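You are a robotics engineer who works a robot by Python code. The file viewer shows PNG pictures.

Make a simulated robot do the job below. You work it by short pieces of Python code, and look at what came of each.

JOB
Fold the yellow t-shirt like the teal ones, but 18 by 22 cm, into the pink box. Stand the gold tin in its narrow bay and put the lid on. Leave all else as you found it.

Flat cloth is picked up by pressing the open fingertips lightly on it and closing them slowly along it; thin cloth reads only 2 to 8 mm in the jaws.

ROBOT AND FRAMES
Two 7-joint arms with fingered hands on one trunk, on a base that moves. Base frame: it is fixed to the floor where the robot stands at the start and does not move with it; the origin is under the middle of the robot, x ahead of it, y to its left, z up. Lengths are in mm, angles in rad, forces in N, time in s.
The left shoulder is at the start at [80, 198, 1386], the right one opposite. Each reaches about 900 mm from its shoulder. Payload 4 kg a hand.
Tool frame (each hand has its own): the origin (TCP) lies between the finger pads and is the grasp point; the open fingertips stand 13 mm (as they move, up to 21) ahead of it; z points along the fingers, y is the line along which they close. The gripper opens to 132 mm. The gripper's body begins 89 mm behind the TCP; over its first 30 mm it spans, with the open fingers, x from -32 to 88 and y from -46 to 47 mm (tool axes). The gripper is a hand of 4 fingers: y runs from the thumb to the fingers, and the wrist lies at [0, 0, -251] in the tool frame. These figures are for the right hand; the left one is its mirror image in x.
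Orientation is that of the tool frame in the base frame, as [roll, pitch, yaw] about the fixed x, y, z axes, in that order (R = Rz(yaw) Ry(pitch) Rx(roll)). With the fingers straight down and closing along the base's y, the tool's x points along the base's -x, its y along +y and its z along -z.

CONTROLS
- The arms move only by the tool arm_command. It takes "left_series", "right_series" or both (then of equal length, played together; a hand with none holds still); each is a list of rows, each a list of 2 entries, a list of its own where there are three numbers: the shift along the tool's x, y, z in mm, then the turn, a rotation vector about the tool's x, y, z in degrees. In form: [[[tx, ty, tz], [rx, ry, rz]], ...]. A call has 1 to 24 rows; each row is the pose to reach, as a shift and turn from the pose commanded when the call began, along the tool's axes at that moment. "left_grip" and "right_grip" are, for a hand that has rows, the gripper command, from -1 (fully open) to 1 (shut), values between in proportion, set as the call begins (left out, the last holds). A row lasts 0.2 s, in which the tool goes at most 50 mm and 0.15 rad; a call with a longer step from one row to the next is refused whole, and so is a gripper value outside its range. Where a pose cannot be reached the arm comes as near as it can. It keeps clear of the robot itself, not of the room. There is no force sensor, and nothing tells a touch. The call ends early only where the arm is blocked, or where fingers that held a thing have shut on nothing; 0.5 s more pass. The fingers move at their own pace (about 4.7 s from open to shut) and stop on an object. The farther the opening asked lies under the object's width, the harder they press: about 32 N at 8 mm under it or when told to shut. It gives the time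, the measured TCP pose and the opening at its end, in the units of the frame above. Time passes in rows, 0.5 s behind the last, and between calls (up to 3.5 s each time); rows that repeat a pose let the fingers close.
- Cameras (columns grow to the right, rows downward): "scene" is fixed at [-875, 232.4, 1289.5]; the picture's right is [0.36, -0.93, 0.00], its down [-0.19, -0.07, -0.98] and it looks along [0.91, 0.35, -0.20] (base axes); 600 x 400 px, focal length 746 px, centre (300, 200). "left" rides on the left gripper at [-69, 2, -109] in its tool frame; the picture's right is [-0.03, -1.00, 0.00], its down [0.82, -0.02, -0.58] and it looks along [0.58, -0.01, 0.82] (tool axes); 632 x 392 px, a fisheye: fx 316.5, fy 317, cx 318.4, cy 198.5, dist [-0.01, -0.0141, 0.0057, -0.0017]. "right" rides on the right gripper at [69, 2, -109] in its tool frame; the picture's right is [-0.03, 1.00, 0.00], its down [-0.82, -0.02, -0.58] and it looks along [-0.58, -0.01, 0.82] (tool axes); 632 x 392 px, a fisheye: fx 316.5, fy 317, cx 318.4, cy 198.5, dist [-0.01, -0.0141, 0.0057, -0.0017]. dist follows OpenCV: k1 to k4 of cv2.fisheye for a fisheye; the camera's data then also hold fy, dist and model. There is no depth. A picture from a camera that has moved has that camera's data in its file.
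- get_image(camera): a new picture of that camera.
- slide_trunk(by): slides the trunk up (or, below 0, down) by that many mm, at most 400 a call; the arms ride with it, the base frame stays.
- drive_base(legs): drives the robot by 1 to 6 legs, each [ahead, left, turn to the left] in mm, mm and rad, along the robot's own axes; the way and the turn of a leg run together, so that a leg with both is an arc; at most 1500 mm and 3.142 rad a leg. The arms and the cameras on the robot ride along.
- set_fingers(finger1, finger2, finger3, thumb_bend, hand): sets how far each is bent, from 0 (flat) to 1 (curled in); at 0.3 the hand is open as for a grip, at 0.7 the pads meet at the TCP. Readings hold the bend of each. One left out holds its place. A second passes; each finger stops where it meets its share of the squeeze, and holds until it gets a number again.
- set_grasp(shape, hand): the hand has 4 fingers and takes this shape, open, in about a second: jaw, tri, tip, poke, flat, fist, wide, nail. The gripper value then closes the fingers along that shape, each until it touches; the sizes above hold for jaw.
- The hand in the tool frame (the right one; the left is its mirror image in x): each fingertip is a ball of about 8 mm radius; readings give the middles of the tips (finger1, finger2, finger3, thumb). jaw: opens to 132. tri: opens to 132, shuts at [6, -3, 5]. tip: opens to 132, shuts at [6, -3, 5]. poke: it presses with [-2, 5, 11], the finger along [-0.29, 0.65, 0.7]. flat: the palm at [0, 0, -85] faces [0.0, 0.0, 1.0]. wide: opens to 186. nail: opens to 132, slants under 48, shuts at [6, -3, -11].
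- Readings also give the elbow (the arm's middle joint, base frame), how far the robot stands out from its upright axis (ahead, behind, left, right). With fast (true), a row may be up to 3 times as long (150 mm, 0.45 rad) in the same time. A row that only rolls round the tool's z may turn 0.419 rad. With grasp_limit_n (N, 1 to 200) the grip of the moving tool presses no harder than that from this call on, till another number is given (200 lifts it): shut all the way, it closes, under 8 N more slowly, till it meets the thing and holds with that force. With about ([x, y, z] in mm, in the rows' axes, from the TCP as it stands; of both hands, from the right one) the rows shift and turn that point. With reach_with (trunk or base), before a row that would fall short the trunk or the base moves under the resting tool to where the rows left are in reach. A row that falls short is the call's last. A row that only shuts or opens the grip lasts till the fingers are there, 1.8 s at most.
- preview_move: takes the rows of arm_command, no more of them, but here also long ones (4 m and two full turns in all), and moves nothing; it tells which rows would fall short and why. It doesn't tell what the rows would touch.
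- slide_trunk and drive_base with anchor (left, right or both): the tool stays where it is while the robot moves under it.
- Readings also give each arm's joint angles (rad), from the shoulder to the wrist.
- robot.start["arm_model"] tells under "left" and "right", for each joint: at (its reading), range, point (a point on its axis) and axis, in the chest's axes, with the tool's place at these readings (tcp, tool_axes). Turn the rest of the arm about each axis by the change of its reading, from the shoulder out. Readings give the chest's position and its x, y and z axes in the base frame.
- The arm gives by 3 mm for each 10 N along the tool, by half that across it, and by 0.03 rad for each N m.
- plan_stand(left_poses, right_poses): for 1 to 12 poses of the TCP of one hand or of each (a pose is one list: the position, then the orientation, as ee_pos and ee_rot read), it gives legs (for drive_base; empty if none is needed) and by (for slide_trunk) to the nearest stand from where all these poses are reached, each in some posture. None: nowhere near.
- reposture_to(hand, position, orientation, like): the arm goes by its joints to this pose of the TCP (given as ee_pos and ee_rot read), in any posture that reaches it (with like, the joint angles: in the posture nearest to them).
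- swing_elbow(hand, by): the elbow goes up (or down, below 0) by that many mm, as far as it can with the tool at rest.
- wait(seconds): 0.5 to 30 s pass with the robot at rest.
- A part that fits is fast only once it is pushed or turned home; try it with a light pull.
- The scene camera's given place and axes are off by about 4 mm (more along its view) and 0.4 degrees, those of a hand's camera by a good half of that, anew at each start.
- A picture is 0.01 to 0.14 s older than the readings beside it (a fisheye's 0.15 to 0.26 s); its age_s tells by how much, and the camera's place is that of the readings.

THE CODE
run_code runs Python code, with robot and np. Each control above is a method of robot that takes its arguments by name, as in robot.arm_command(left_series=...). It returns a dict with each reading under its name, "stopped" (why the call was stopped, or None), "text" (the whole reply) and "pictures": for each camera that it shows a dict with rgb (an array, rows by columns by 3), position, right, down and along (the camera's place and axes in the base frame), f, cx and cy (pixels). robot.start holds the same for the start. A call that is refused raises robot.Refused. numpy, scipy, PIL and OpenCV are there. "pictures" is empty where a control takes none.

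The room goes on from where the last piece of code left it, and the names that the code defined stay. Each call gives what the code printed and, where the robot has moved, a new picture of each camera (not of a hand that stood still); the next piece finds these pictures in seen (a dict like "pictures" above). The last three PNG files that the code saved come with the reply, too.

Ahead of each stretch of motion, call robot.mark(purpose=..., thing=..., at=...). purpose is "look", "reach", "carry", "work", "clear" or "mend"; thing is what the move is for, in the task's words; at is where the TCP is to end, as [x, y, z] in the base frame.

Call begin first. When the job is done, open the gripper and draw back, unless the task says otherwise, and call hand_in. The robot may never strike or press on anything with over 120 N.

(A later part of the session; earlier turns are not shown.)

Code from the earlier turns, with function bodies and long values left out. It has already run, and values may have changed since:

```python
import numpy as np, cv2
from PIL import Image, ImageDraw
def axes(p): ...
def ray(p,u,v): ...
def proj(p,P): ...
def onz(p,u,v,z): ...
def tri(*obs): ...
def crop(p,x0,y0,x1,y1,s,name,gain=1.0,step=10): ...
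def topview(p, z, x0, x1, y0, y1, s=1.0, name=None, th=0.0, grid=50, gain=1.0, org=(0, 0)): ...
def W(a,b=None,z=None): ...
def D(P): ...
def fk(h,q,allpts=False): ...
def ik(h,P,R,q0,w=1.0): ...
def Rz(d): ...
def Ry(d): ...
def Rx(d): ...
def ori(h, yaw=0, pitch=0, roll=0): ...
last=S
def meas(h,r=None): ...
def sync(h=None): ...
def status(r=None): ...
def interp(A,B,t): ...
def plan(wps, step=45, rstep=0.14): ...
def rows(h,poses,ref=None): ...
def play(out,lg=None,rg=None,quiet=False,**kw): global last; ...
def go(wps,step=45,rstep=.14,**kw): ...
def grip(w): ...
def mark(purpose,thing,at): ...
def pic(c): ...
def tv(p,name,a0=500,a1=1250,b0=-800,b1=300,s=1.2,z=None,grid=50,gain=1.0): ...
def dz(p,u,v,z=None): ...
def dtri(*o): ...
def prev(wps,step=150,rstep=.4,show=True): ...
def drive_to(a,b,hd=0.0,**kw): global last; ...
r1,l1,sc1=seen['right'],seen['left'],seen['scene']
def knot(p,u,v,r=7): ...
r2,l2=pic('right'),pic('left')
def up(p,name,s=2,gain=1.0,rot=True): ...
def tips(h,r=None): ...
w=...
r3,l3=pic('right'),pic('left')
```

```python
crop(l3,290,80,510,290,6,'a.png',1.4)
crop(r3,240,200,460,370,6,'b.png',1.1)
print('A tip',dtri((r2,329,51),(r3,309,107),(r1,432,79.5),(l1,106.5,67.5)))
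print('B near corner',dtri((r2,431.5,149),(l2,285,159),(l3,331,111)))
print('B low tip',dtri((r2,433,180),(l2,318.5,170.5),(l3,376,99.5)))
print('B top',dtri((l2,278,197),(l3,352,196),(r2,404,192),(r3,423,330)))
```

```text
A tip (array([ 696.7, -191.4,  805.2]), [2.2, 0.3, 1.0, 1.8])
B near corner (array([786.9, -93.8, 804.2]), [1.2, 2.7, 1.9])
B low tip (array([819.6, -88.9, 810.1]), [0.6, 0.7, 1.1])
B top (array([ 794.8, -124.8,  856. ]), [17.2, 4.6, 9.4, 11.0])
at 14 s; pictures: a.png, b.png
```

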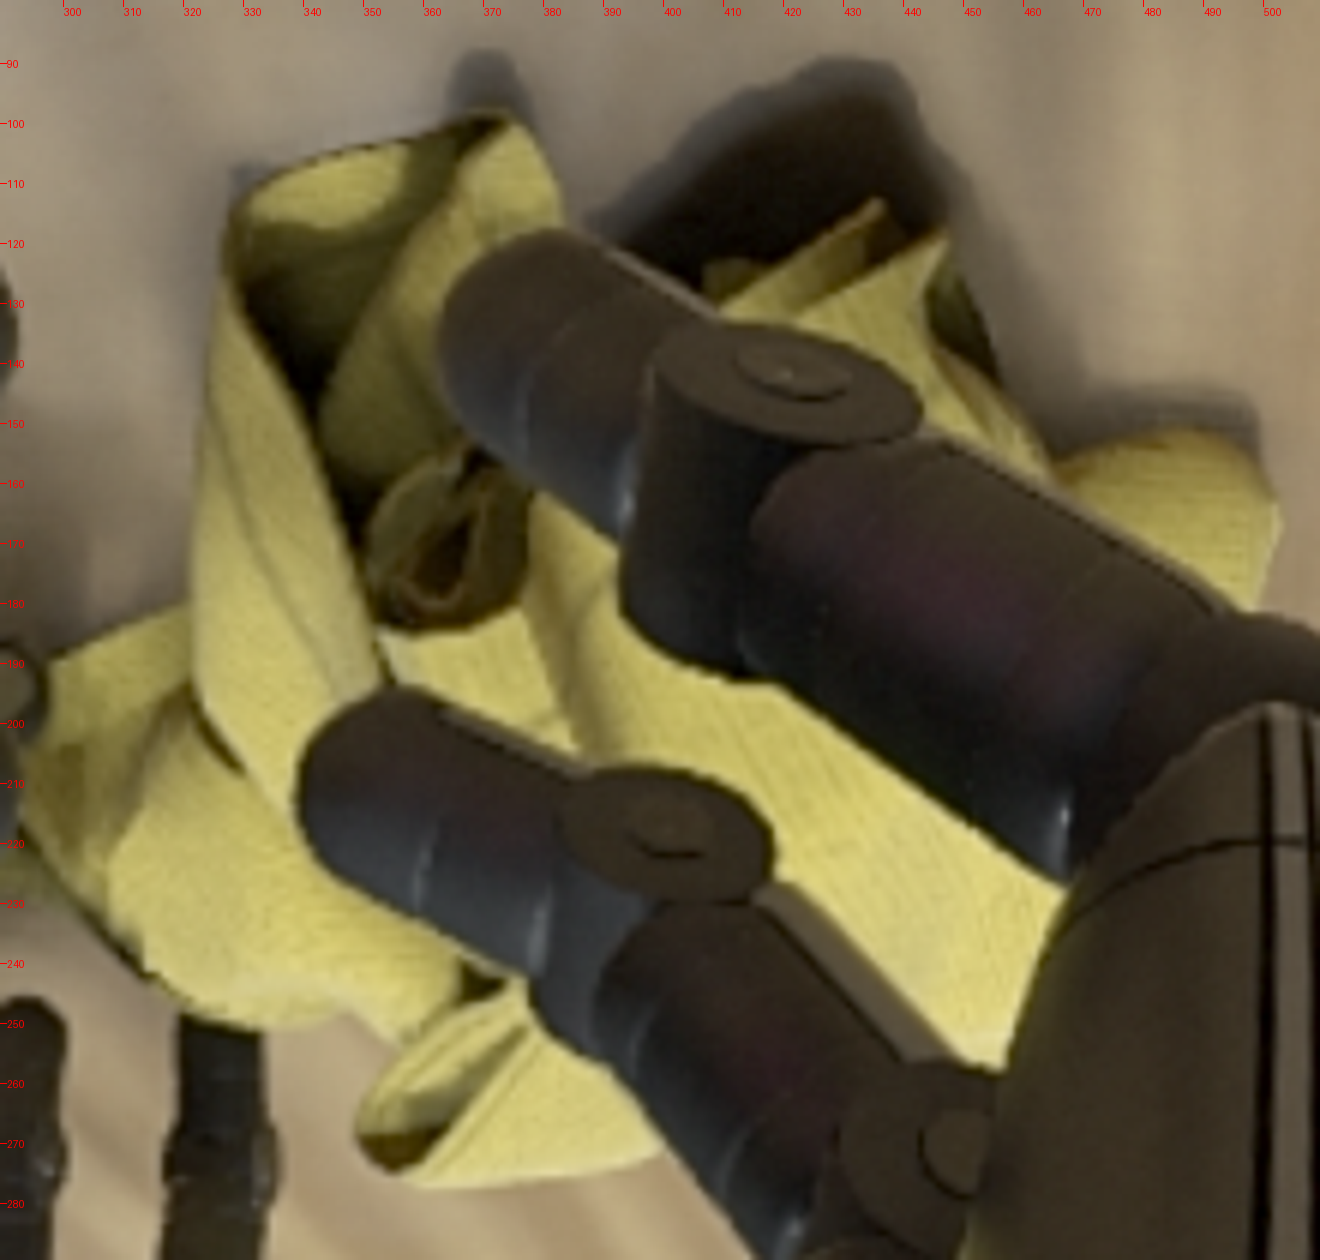

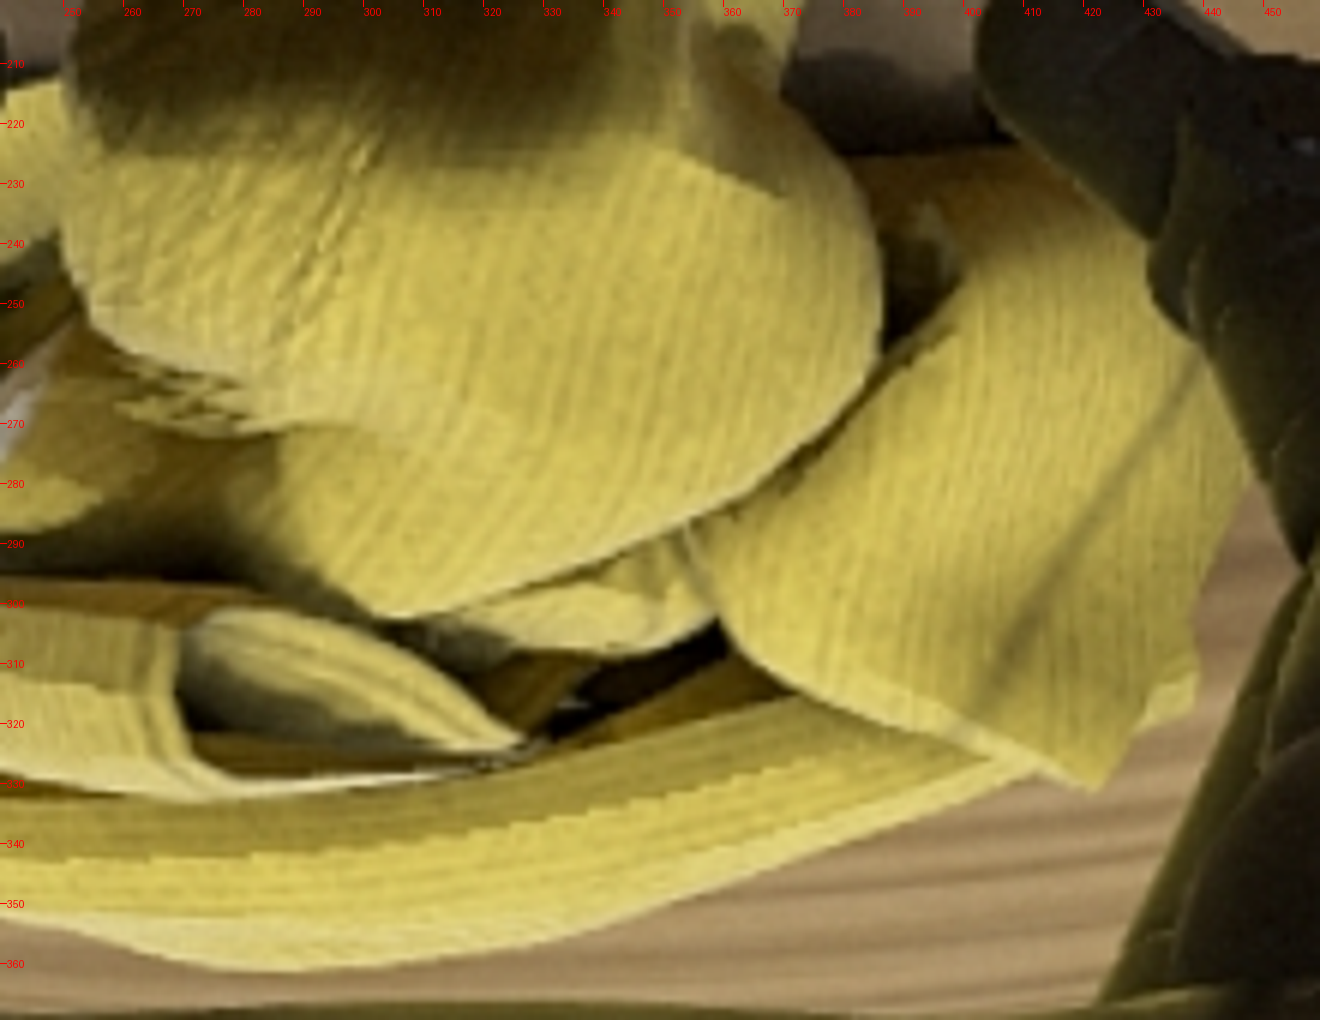

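```python
ZD=802.
print(dtri((l3,365,170),(l2,287,206)))
mark('reach','yellow t-shirt',[772,-109,824])
w=[dict(right=([722,-188,822],None),left=([778,-88,880],ori('left',-104,15)),n=4),
   dict(left=([775,-100,862],ori('left',-102,15)),n=6),
   dict(left=([772,-109,824],ori('left',-102,15)),step=9)]
go(w,rg=1,lg=grip(32))
r4,l4=pic('right'),pic('left')
print(tips('right'),tips('left'))
```

```text
(array([ 801.6, -122. ,  839.4]), [0.5, 0.5])
left [ 772.1 -108.7  824.3] ypr [-102.1   15.    -0.1] w 33.0 jaw q [-0.19, 0.26, 0.41, 0.88, 0.87, -1.89, -2.57] elb [ 484.7    9.1 1111. ] cmd err [0.1 0.3 0.3]
right [ 721.2 -188.   823.6] ypr [ 0.1  9.7 -0.1] w 0.0 jaw q [-0.42, -0.18, 0.75, 1.05, 2.52, 1.76, 1.46] elb [ 398.5 -316.3 1095. ] cmd err [-0.8  0.   1.6]
base [ 237.  -153.7] 0.5 chest z 1382.4 t 17.2 stopped None
[[ 704.9 -181.5  815. ]
 [ 739.9 -178.9  819.9]
 [ 740.1 -196.1  820.1]
 [ 704.9 -188.4  815.5]] [[ 752.1  -87.8  815.4]
 [ 744.6 -122.3  824. ]
 [ 791.2 -131.8  823.5]
 [ 798.3  -98.1  814.3]]
at 17 s; pictures: scene, right, left
```

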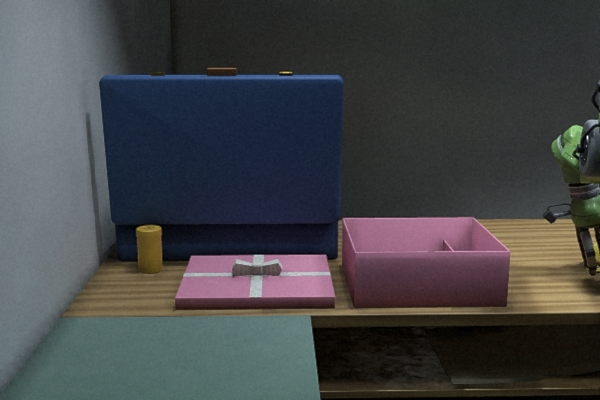

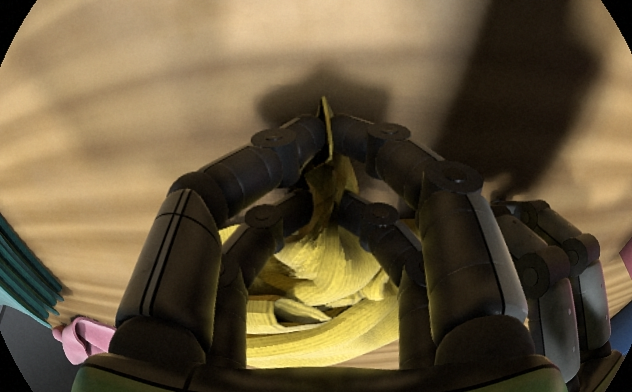

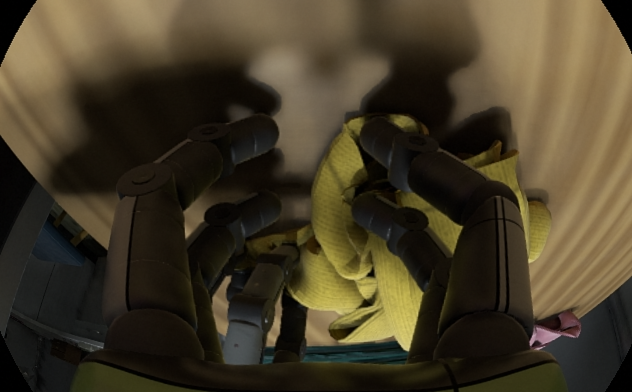

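```python
def lean(d,R): return Ry(-d)@R
mark('work','yellow t-shirt',[770,-270,1000])
go([dict(left=([773,-110,822],None),n=7)],lg=1,quiet=True)
print(last['left_grip_width'],last['left_fingertips'])
w=[dict(right=([730,-205,880],ori('right',15,10)),left=([775,-85,880],ori('left',-95,15)),step=20),
   dict(right=([770,-280,1010],lean(10,ori('right',60,10))),left=([775,-40,1010],lean(10,ori('left',-70,10))),step=25)]
prev(w)
go(w)
```

```text
0.0 [[-18.4, 7.4, 6.9], [18.5, 3.0, 6.1], [18.2, -5.2, 6.8], [-18.0, -2.6, 5.4]]
11 rows: every row is in reach
left [ 774.8  -40.  1010.2] ypr [-71.8  13.3   9.6] w 0.0 jaw q [-0.11, -0.17, 1.01, 1.24, 1.0, -2.32, -1.79] elb [ 433.3   28.8 1133. ] cmd err [-0.2  0.   0.2]
right [ 768.1 -279.6 1010.6] ypr [61.8 14.8 -8.9] w 0.0 jaw q [-0.08, -0.35, 1.26, 1.12, 2.51, 2.18, -0.12] elb [ 412.9 -344.8 1150. ] cmd err [-1.9  0.4  0.6]
base [ 237.  -153.7] 0.5 chest z 1382.4 t 24.5 stopped None
at 25 s; pictures: scene, right, left
```

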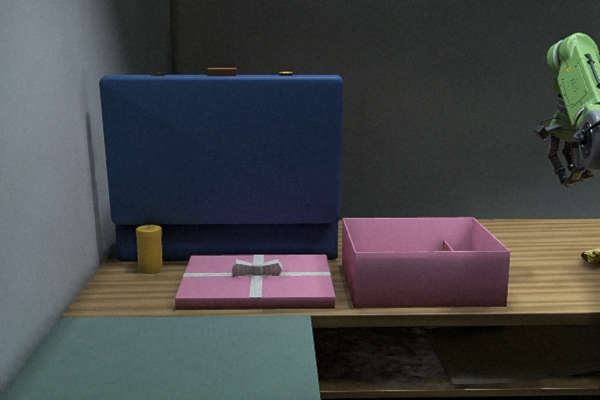

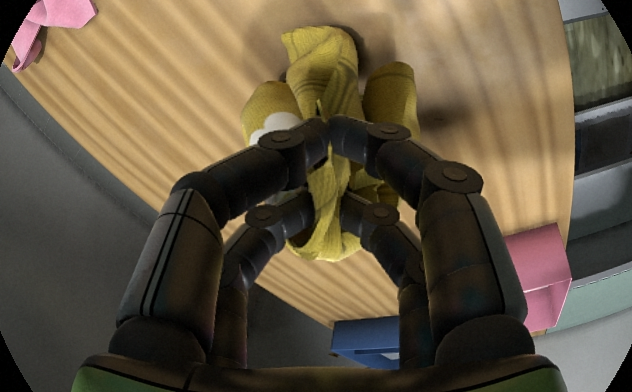

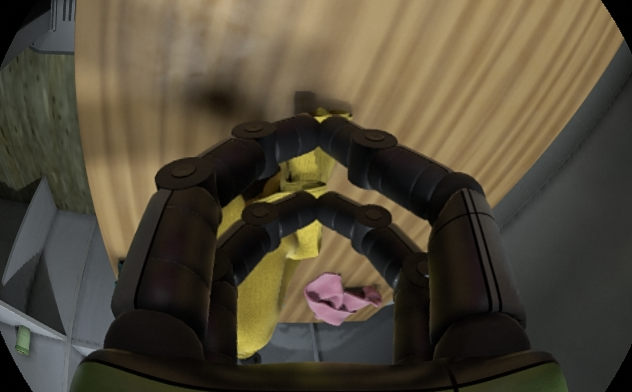

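```python
print(last['left_fingertips'],last['right_fingertips'])
mark('mend','yellow t-shirt',[775,-20,940])
go([dict(left=([775,-20,940],ori('left',-80,10)),n=12)],lg=grip(90))
r5,l5=pic('right'),pic('left')
up(l5,'a.png',gain=1.2); up(r5,'b.png',gain=1.2)
```

```text
[[-17.9, 6.2, 4.8], [17.5, 6.5, 4.4], [18.4, -5.6, 5.2], [-17.7, -6.4, 3.7]] [[17.9, 8.9, 5.7], [-17.8, 9.0, 6.8], [-18.0, -8.2, 6.6], [17.3, -0.7, 5.8]]
left [774.7 -19.6 940.4] ypr [-80.   10.2   0.3] w 90.8 jaw q [-0.05, 0.0, 0.84, 1.04, 1.03, -2.32, -2.03] elb [ 462.    35.5 1130. ] cmd err [-0.3  0.4  0.4]
right [ 768.3 -279.6 1010.5] ypr [61.8 14.8 -8.8] w 0.0 jaw q [-0.08, -0.35, 1.26, 1.12, 2.51, 2.18, -0.12] elb [ 412.9 -344.8 1150. ] cmd err [-1.7  0.4  0.5]
base [ 237.  -153.7] 0.5 chest z 1382.4 t 27.4 stopped None
at 27 s; pictures: scene, left, a.png, b.png
```

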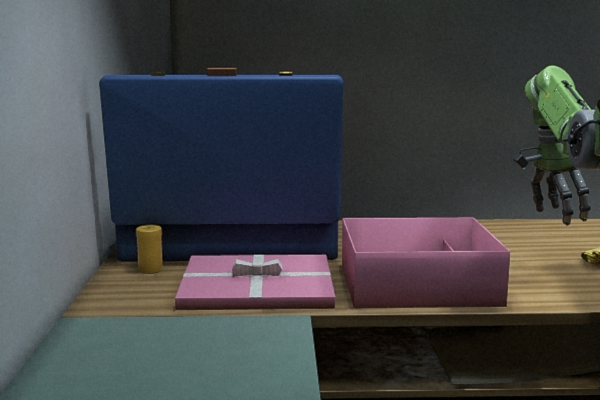

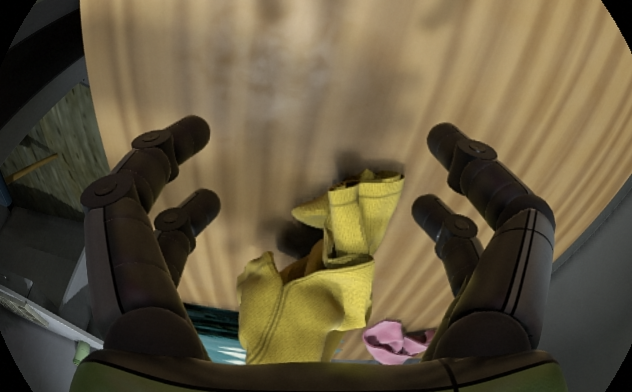

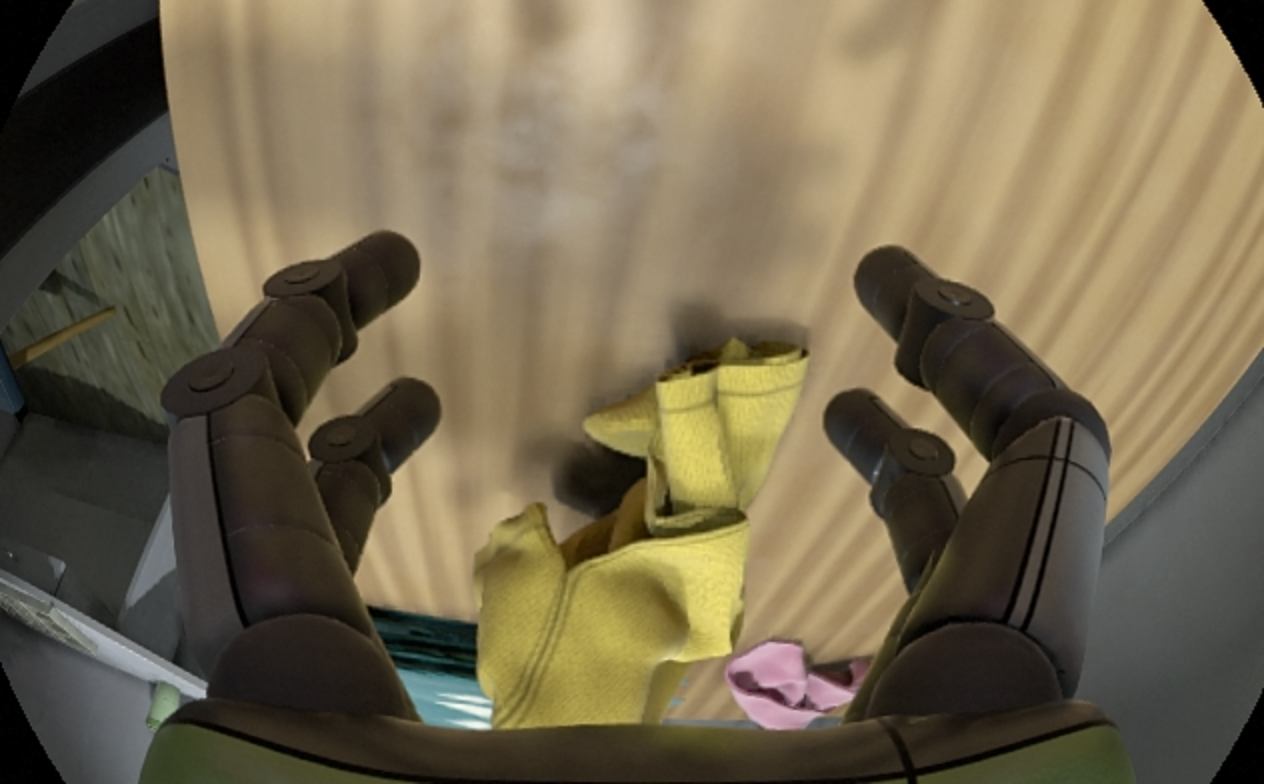

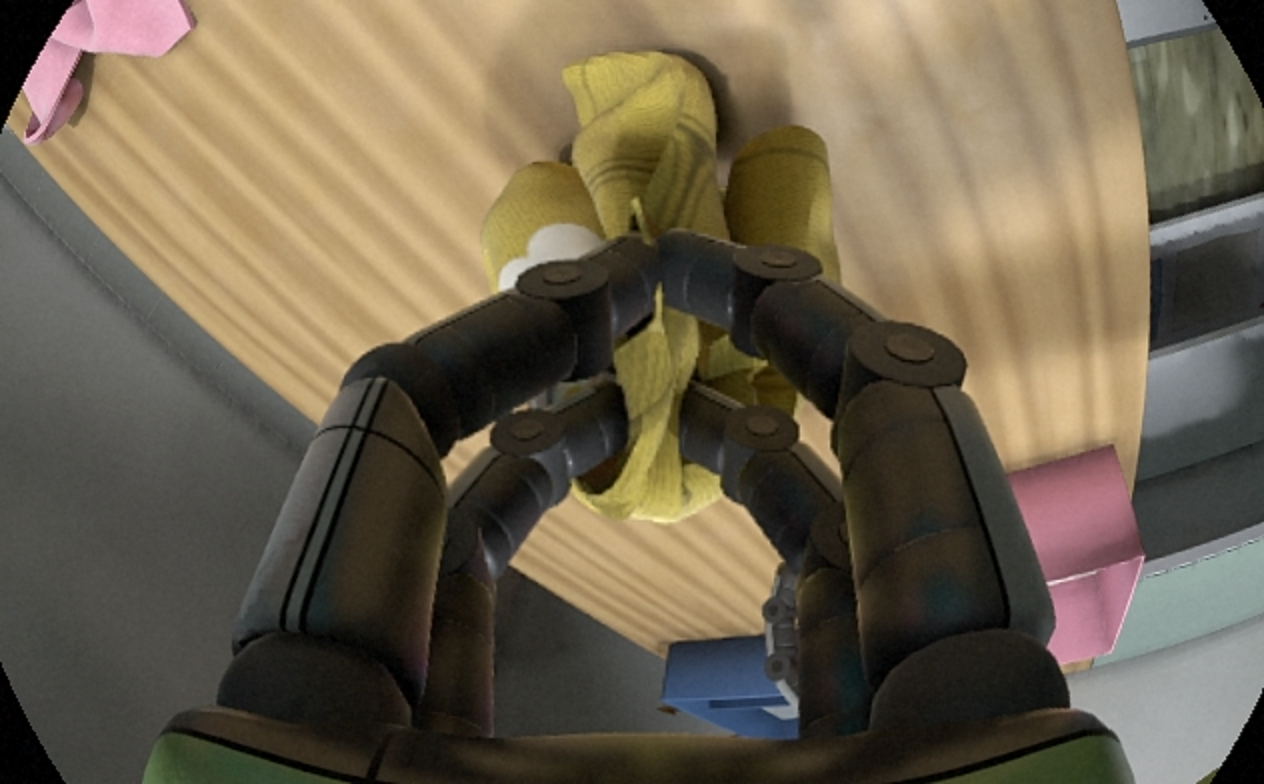

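```python
crop(l5,220,150,420,370,6,'a.png',1.1)
crop(r5,230,10,440,270,5,'b.png',1.2)
sc=pic('scene'); crop(sc,500,150,600,300,7,'c.png',1.2)
```

```text
at 27 s; pictures: a.png, b.png, c.png
```

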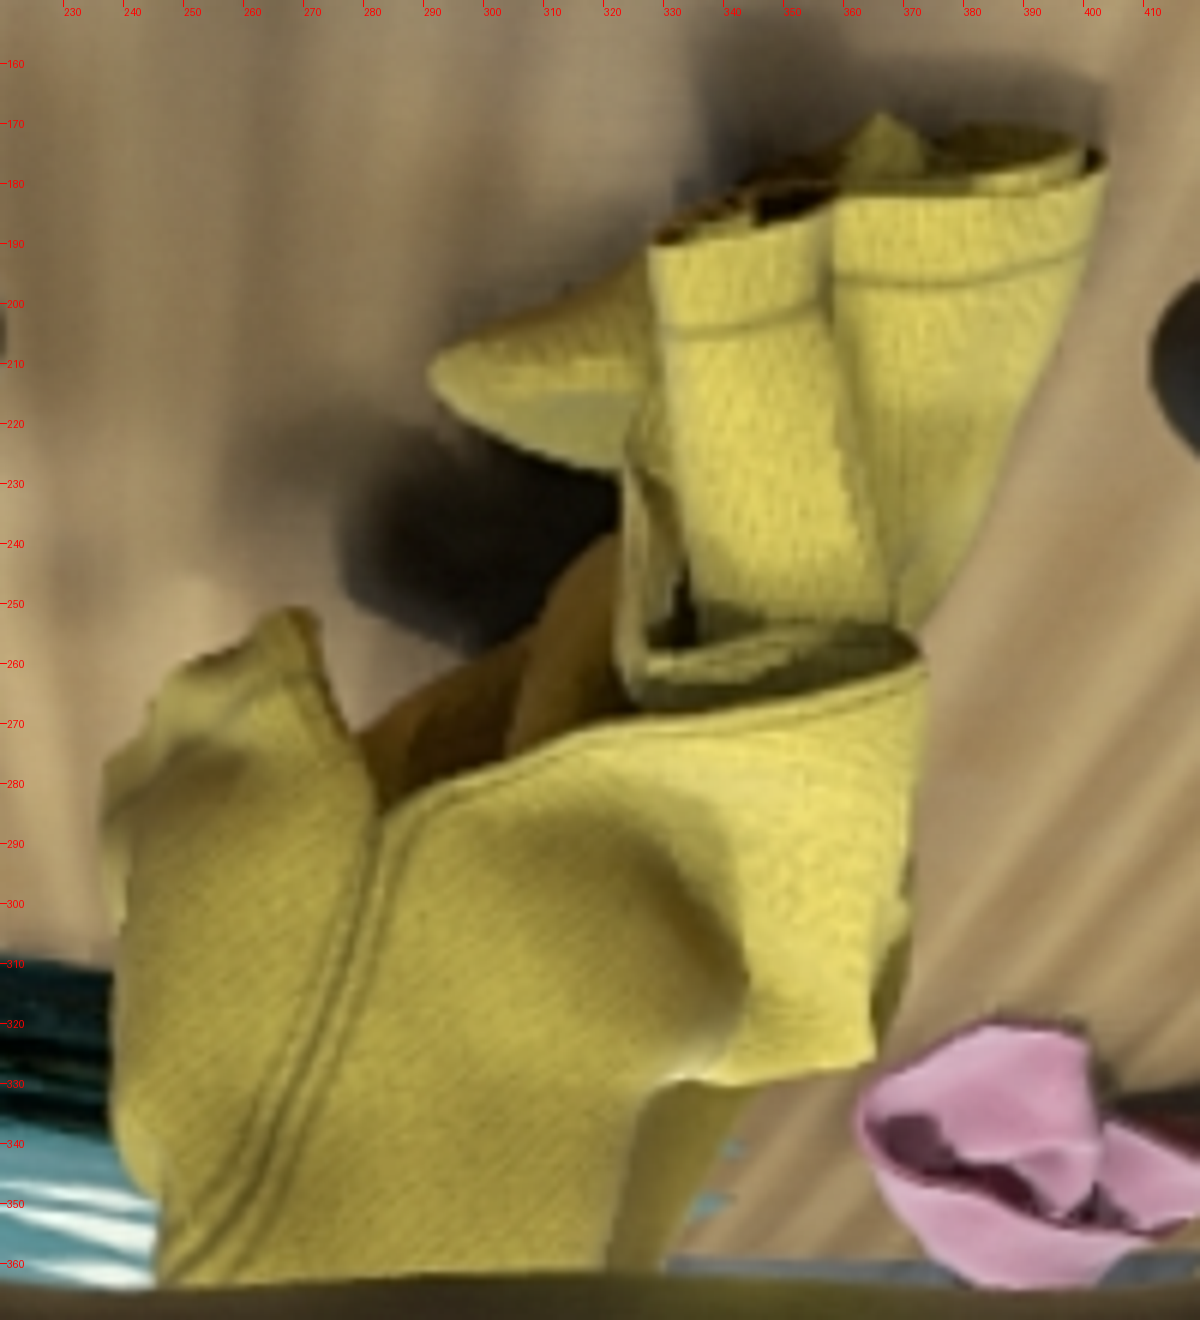

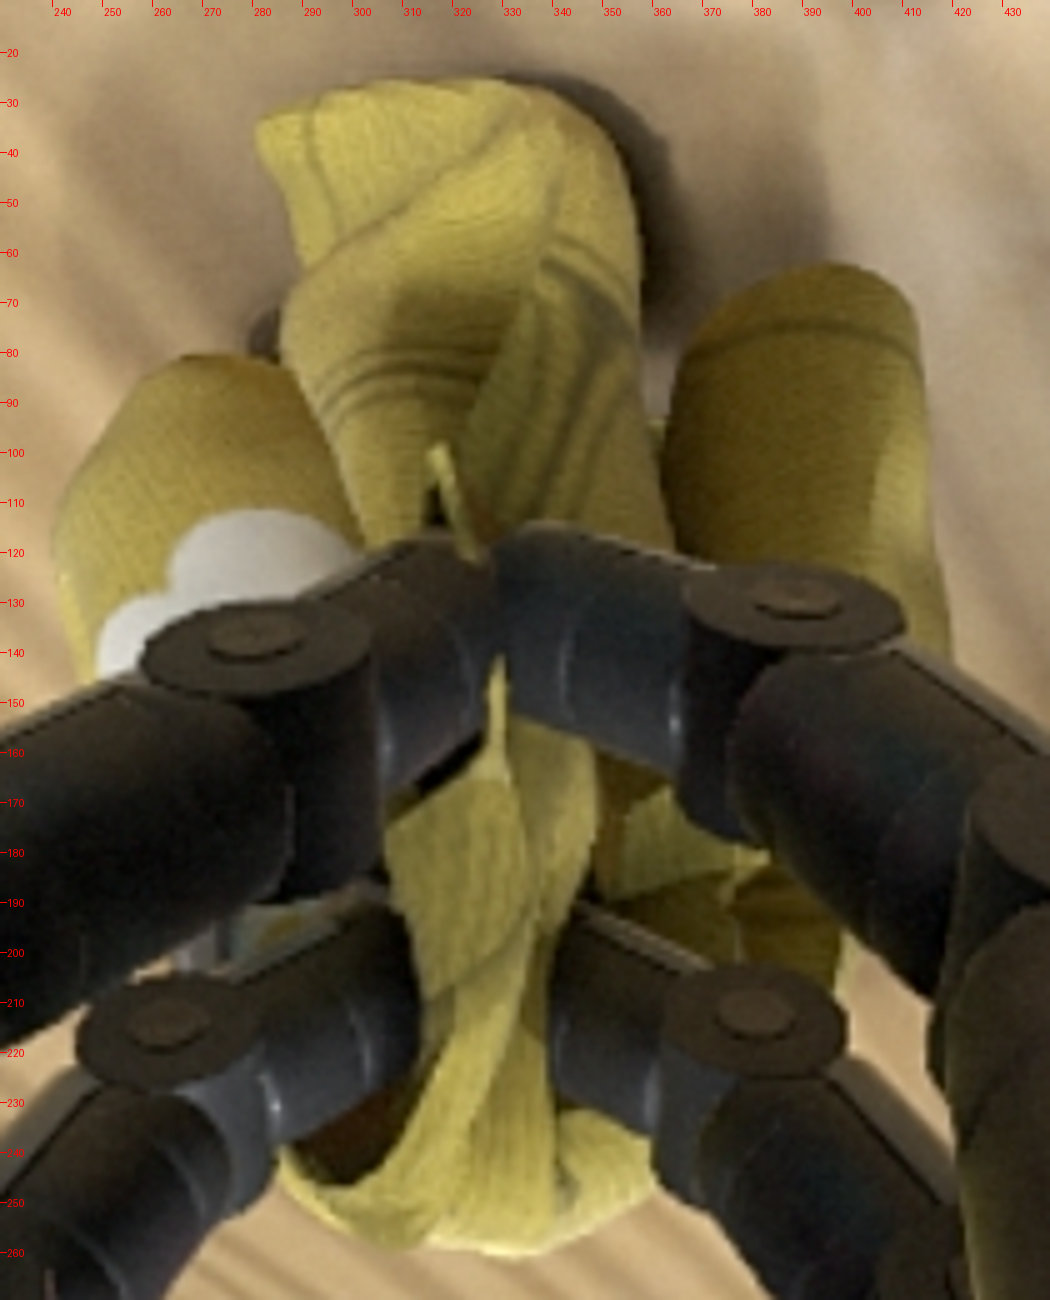

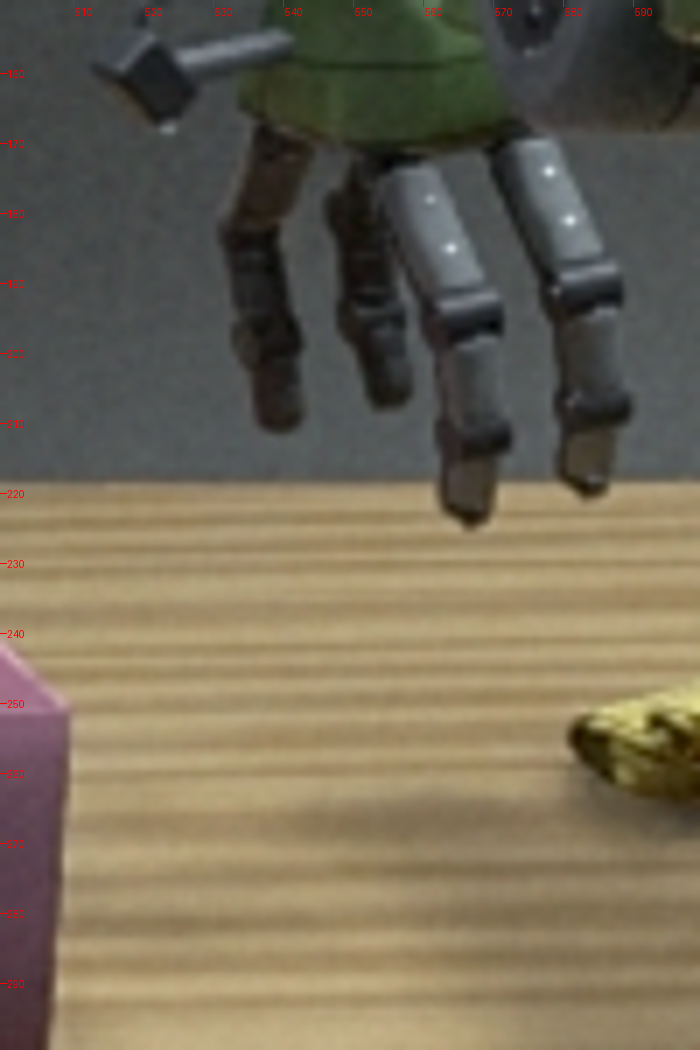

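```python
w=[dict(right=([810,-270,1200],lean(35,ori('right',60,5))),left=([730,40,1030],ori('left',-70,42)),step=25,rstep=.1)]
prev(w)
```

```text
8 rows: every row is in reach
at 27 s; pictures: scene
```

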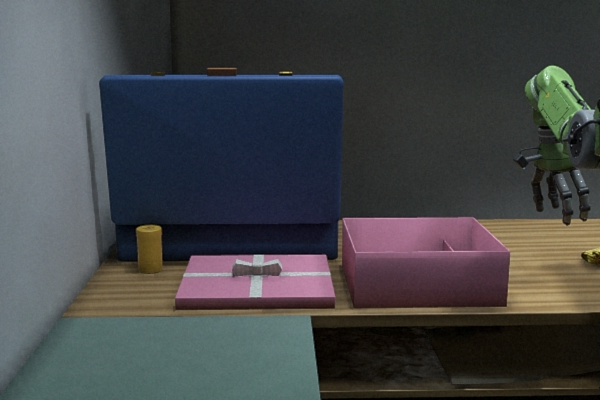

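```python
mark('work','yellow t-shirt',[810,-270,1200])
go(w,lg=grip(120))
r6,l6=pic('right'),pic('left')
crop(l6,190,60,450,380,4,'a.png',1.2)
```

```text
left [ 729.3   40.9 1030.2] ypr [-70.2  42.1   0. ] w 119.2 jaw q [0.4, -0.33, 1.16, 1.13, 1.72, -2.43, -1.99] elb [ 398.8   79.4 1137. ] cmd err [-0.7  0.9  0.2]
right [ 808.4 -269.8 1201.2] ypr [ 67.5  20.8 -32.1] w 0.0 jaw q [-0.18, -0.3, 1.48, 1.27, 2.3, 2.23, -0.13] elb [ 433.4 -331.5 1190. ] cmd err [-1.6  0.2  1.2]
base [ 237.  -153.7] 0.5 chest z 1382.4 t 30.0 stopped None
at 30 s; pictures: scene, right, left, a.png
```

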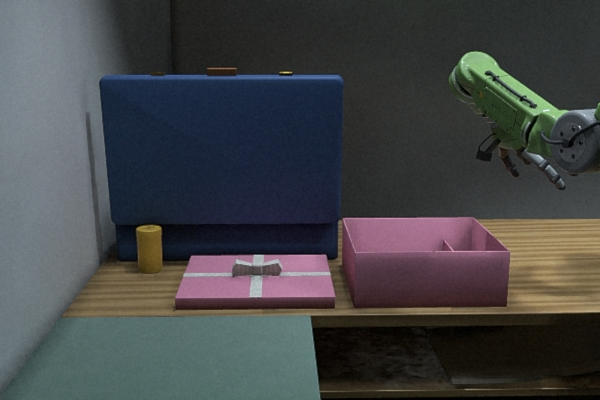

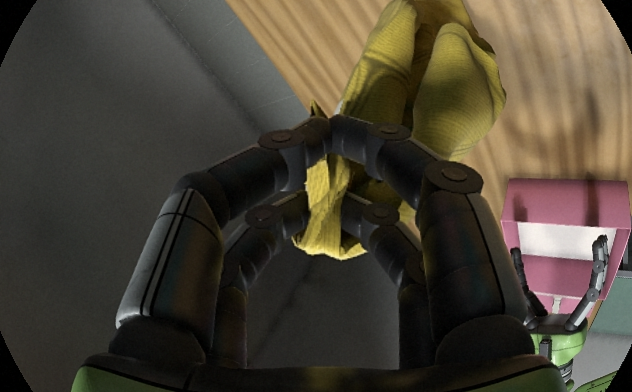

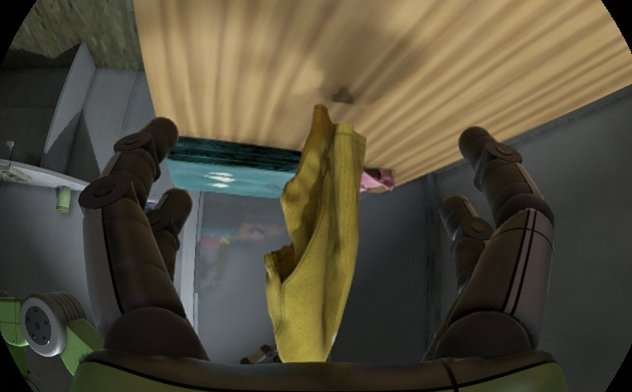

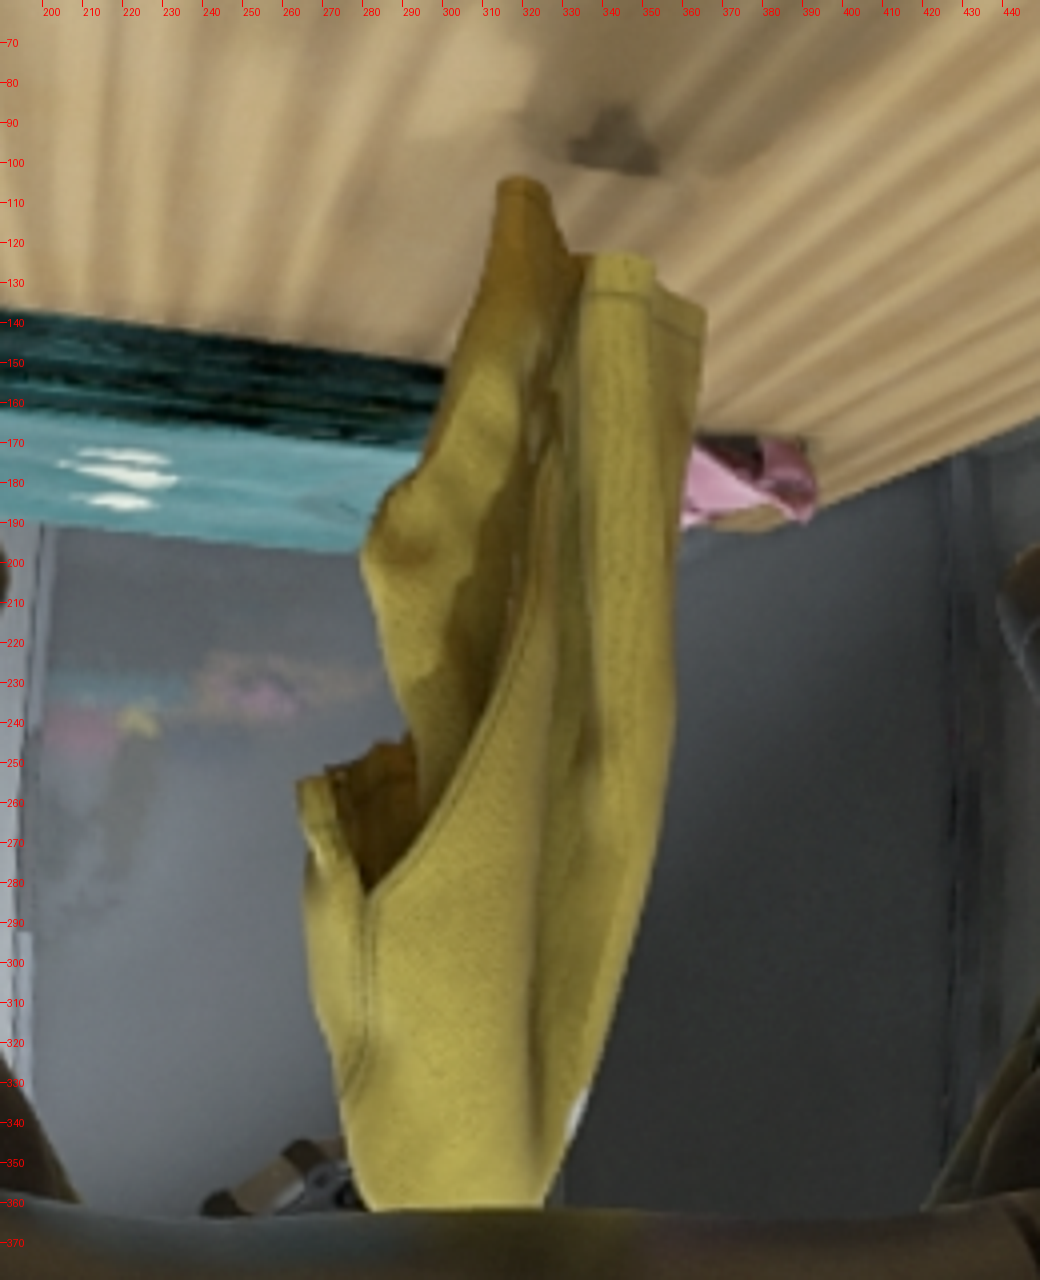

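```python
def avg(c,n=6):
    ps=[pic(c) for _ in range(n)]; p=dict(ps[-1]); p['rgb']=np.mean([q['rgb'].astype(np.float32) for q in ps],0).round().astype(np.uint8); return p
def planeview(p,org,ex,ey,xr,yr,s,name,grid=50,gain=1.0,sharp=0):
    # desk-frame plane: org + x*ex + y*ey ; x to the right, y up
    Wd=int((xr[1]-xr[0])*s);H=int((yr[1]-yr[0])*s)
    X,Y=np.meshgrid(xr[0]+(np.arange(Wd)+.5)/s,yr[1]-(np.arange(H)+.5)/s)
    P=W(np.array(org)+X[...,None]*np.array(ex)+Y[...,None]*np.array(ey))
    uv=proj(p,P).astype(np.float32)
    img=cv2.remap(np.ascontiguousarray(p['rgb']),uv[...,0],uv[...,1],cv2.INTER_CUBIC).astype(np.float32)
    if sharp: img=img+sharp*(img-cv2.GaussianBlur(img,(0,0),3*s))
    img=np.clip(255*(np.clip(img,0,255)/255.)**(1/gain),0,255).astype(np.uint8)
    im=Image.fromarray(img); d=ImageDraw.Draw(im,'RGBA')
    for x in range(int(np.ceil(xr[0]/grid)*grid),int(xr[1]),grid):
        X=(x-xr[0])*s; d.line([X,0,X,H],fill=(0,255,255,45)); d.text((X+2,2),str(x),fill=(255,0,0,255))
    for y in range(int(np.ceil(yr[0]/grid)*grid),int(yr[1]),grid):
        Y=(yr[1]-y)*s; d.line([0,Y,Wd,Y],fill=(0,255,255,45)); d.text((2,Y-10),str(y),fill=(255,0,0,255))
    im.save(name)
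l6=avg('left'); r6=avg('right')
print(D(l6['position']),D(r6['position']))
planeview(l6,[810,-260,0],[-.96,-.28,0],[0,0,1],(-150,150),(780,1260),2.6,'a.png',gain=1.3,sharp=1)
crop(r6,280,0,520,270,5,'b.png',1.4)
```

```text
[ 685.4  157.5 1064.2] [ 715.8 -336.3 1260.2]
at 32 s; pictures: a.png, b.png
```

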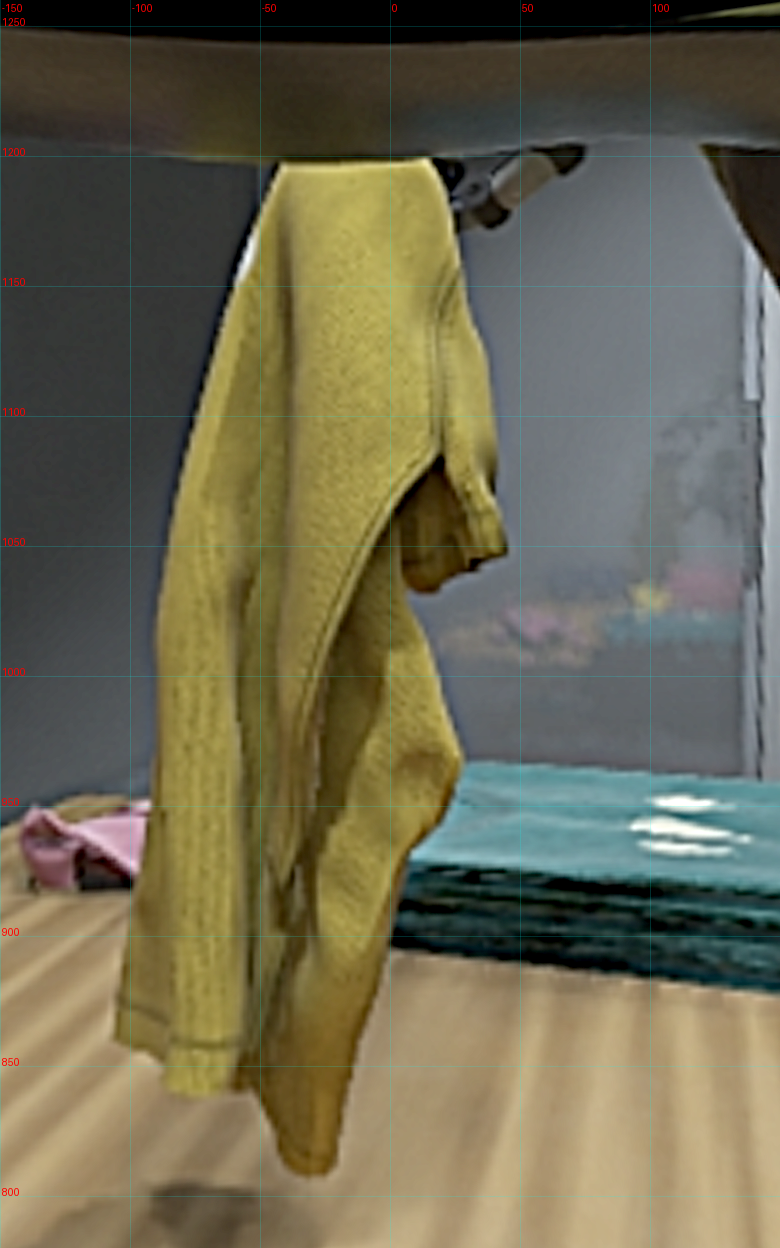

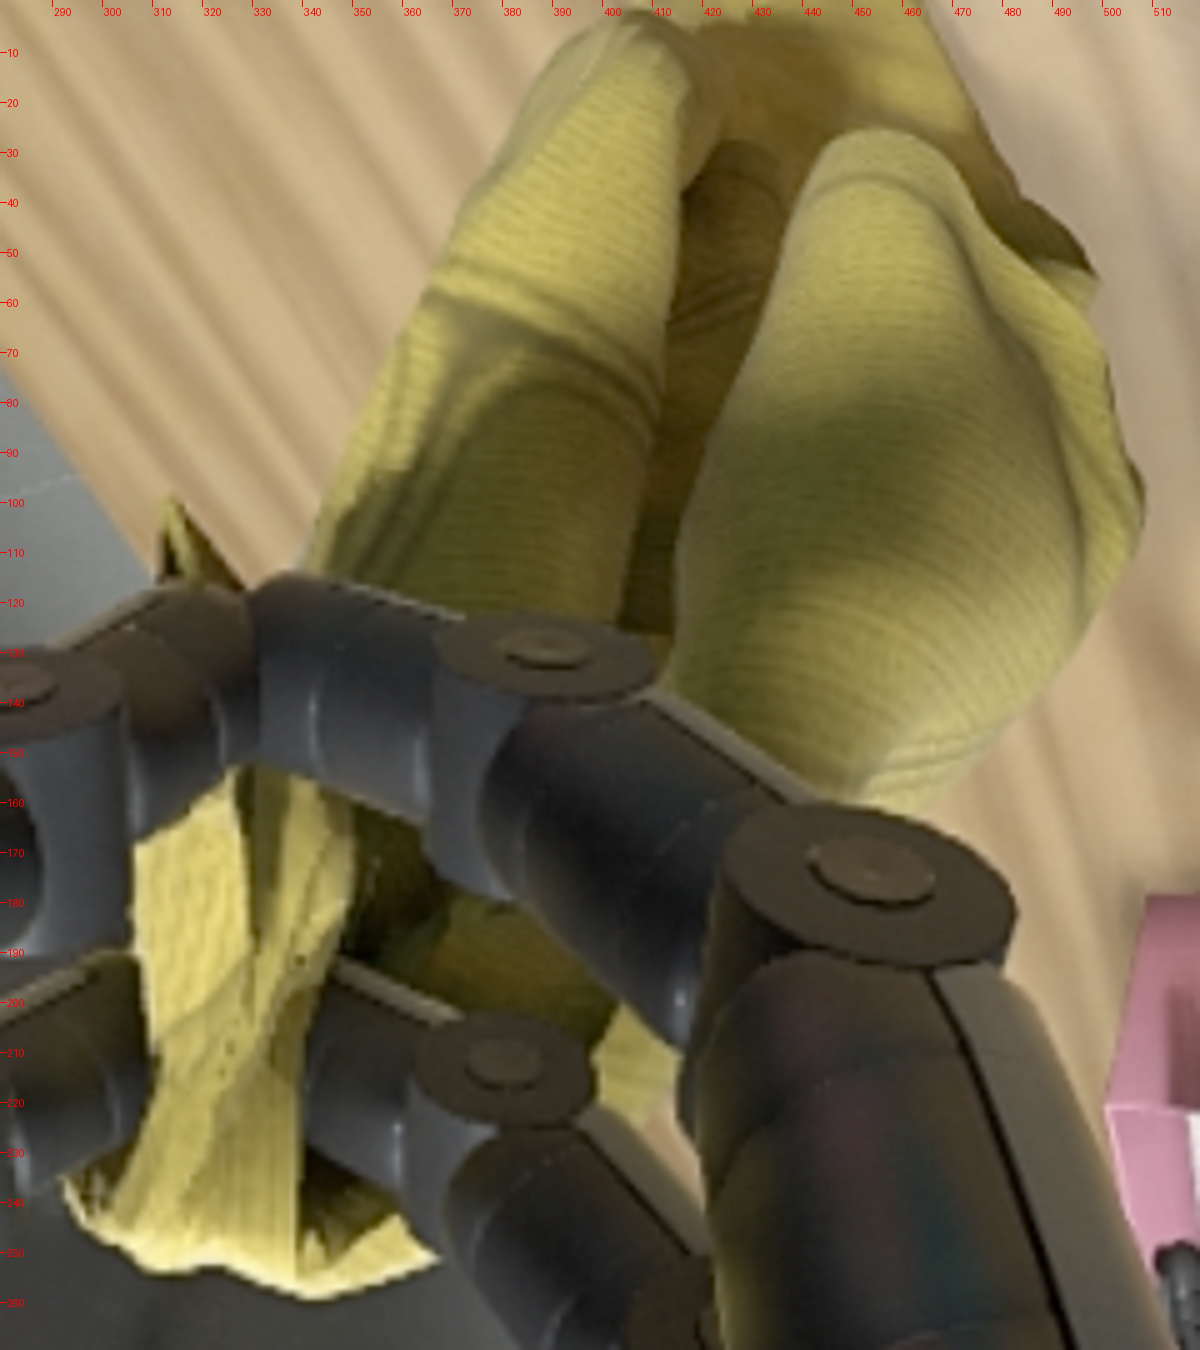

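```python
w1=[dict(right=([850,-270,1210],lean(35,ori('right',15,5))),left=([710,-10,1045],ori('left',-52,47)),step=25,rstep=.1)]
w2=[dict(right=([880,-270,1210],lean(35,ori('right',-35,5))),left=([690,-60,1045],ori('left',-42,47)),step=25,rstep=.1)]
prev(w1+w2)
def save_state(): pass
```

```text
17 rows: every row is in reach
at 32 s; pictures: scene
```

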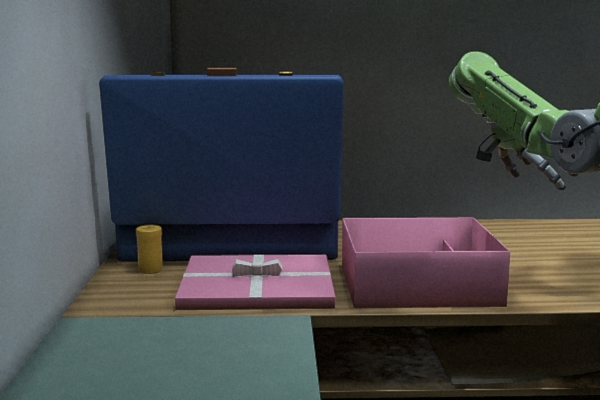

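```python
def hangview(p,P,name,zr=(780,1260),xr=(-170,170),s=2.4):
    d=np.array(P,float)-D(p['position']); d[2]=0; d/=np.linalg.norm(d)
    planeview(p,[P[0],P[1],0],[d[1],-d[0],0],[0,0,1],xr,zr,s,name,gain=1.3,sharp=1)
mark('look','yellow t-shirt',[880,-270,1210])
go(w1,quiet=True); l7=pic('left'); r7=pic('right'); hangview(l7,[860,-265,0],'a.png')
go(w2); l8=avg('left'); r8=avg('right'); hangview(l8,[890,-270,0],'b.png')
```

```text
STOPPED stopped in row 5 (left hand): the arm was blocked (arm near the robot's body); the commanded pose is now the measured one t: 35.9
left_ee_pos: [661.7, 237.6, 1045.6]
left_ee_rot: [-3.138, -0.817, -0.463]
left_grip_width: 119.2
left_shape: jaw
left_bend: [0.34, 0.33, 0.33, 0.34]
left_fingertips: [[-18.2, 67.7, 5.9], [18.4, 68.0, 5.1], [18.5, -68.1, 4.7], [-18.6, -68.0, 4.9]]
left_joint angles: [0.237, -0.712, 1.094, 1.658, 1.325, -1.922, -1.866]
left_elbow: [263.0, 147.0, 1113.1]
right_ee_pos: [898.2, 71.8, 1210.6]
right_ee_rot: [3.105, 0.695, -2.824]
right_grip_width: 0.0
right_shape: jaw
right_bend: [0.7, 0.69, 0.7, 0.7]
right_fingertips: [[17.9, 8.9, 5.7], [-19.2, 8.0, 6.8], [-18.0, -8.2, 6.6], [19.1, -1.3, 5.0
left [ 702.5  -27.6 1045.6] ypr [-48.5  46.8   0.2] w 119.2 jaw q [0.24, -0.71, 1.09, 1.66, 1.32, -1.92, -1.87] elb [ 298.9   37.8 1113.1] cmd err [0. 0. 0.]
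right [ 859.7 -269.9 1210.6] ypr [-3.8 39.8  2.1] w 0.0 jaw q [-0.21, 0.02, 1.18, 1.28, 2.19, 2.24, 0.96] elb [ 483.9 -316.3 1187. ] cmd err [0. 0. 0.]
base [ 237.  -153.7] 0.5 chest z 1382.4 t 35.9 stopped stopped in row 5 (left hand): the arm was blocked (arm near the robot's body); the commanded pose is now the measured one
Traceback (most recent call last):
  File "code24", line 7, in <module>
    go(w2); l8=avg('left'); r8=avg('right'); hangview(l8,[890,-270,0],'b.png')
    ~~^^^^
  File "code5", line 37, in go
    def go(wps,step=45,rstep=.14,**kw): return play(plan(wps,step,rstep),**kw)
                                               ~~~~^^^^^^^^^^^^^^^^^^^^^^^^^^^
  File "code5", line 34, in play
    status(); raise RuntimeError('stopped')
              ^^^^^^^^^^^^^^^^^^^^^^^^^^^^^
RuntimeError: stopped
at 36 s; pictures: scene, right, left, a.png
```

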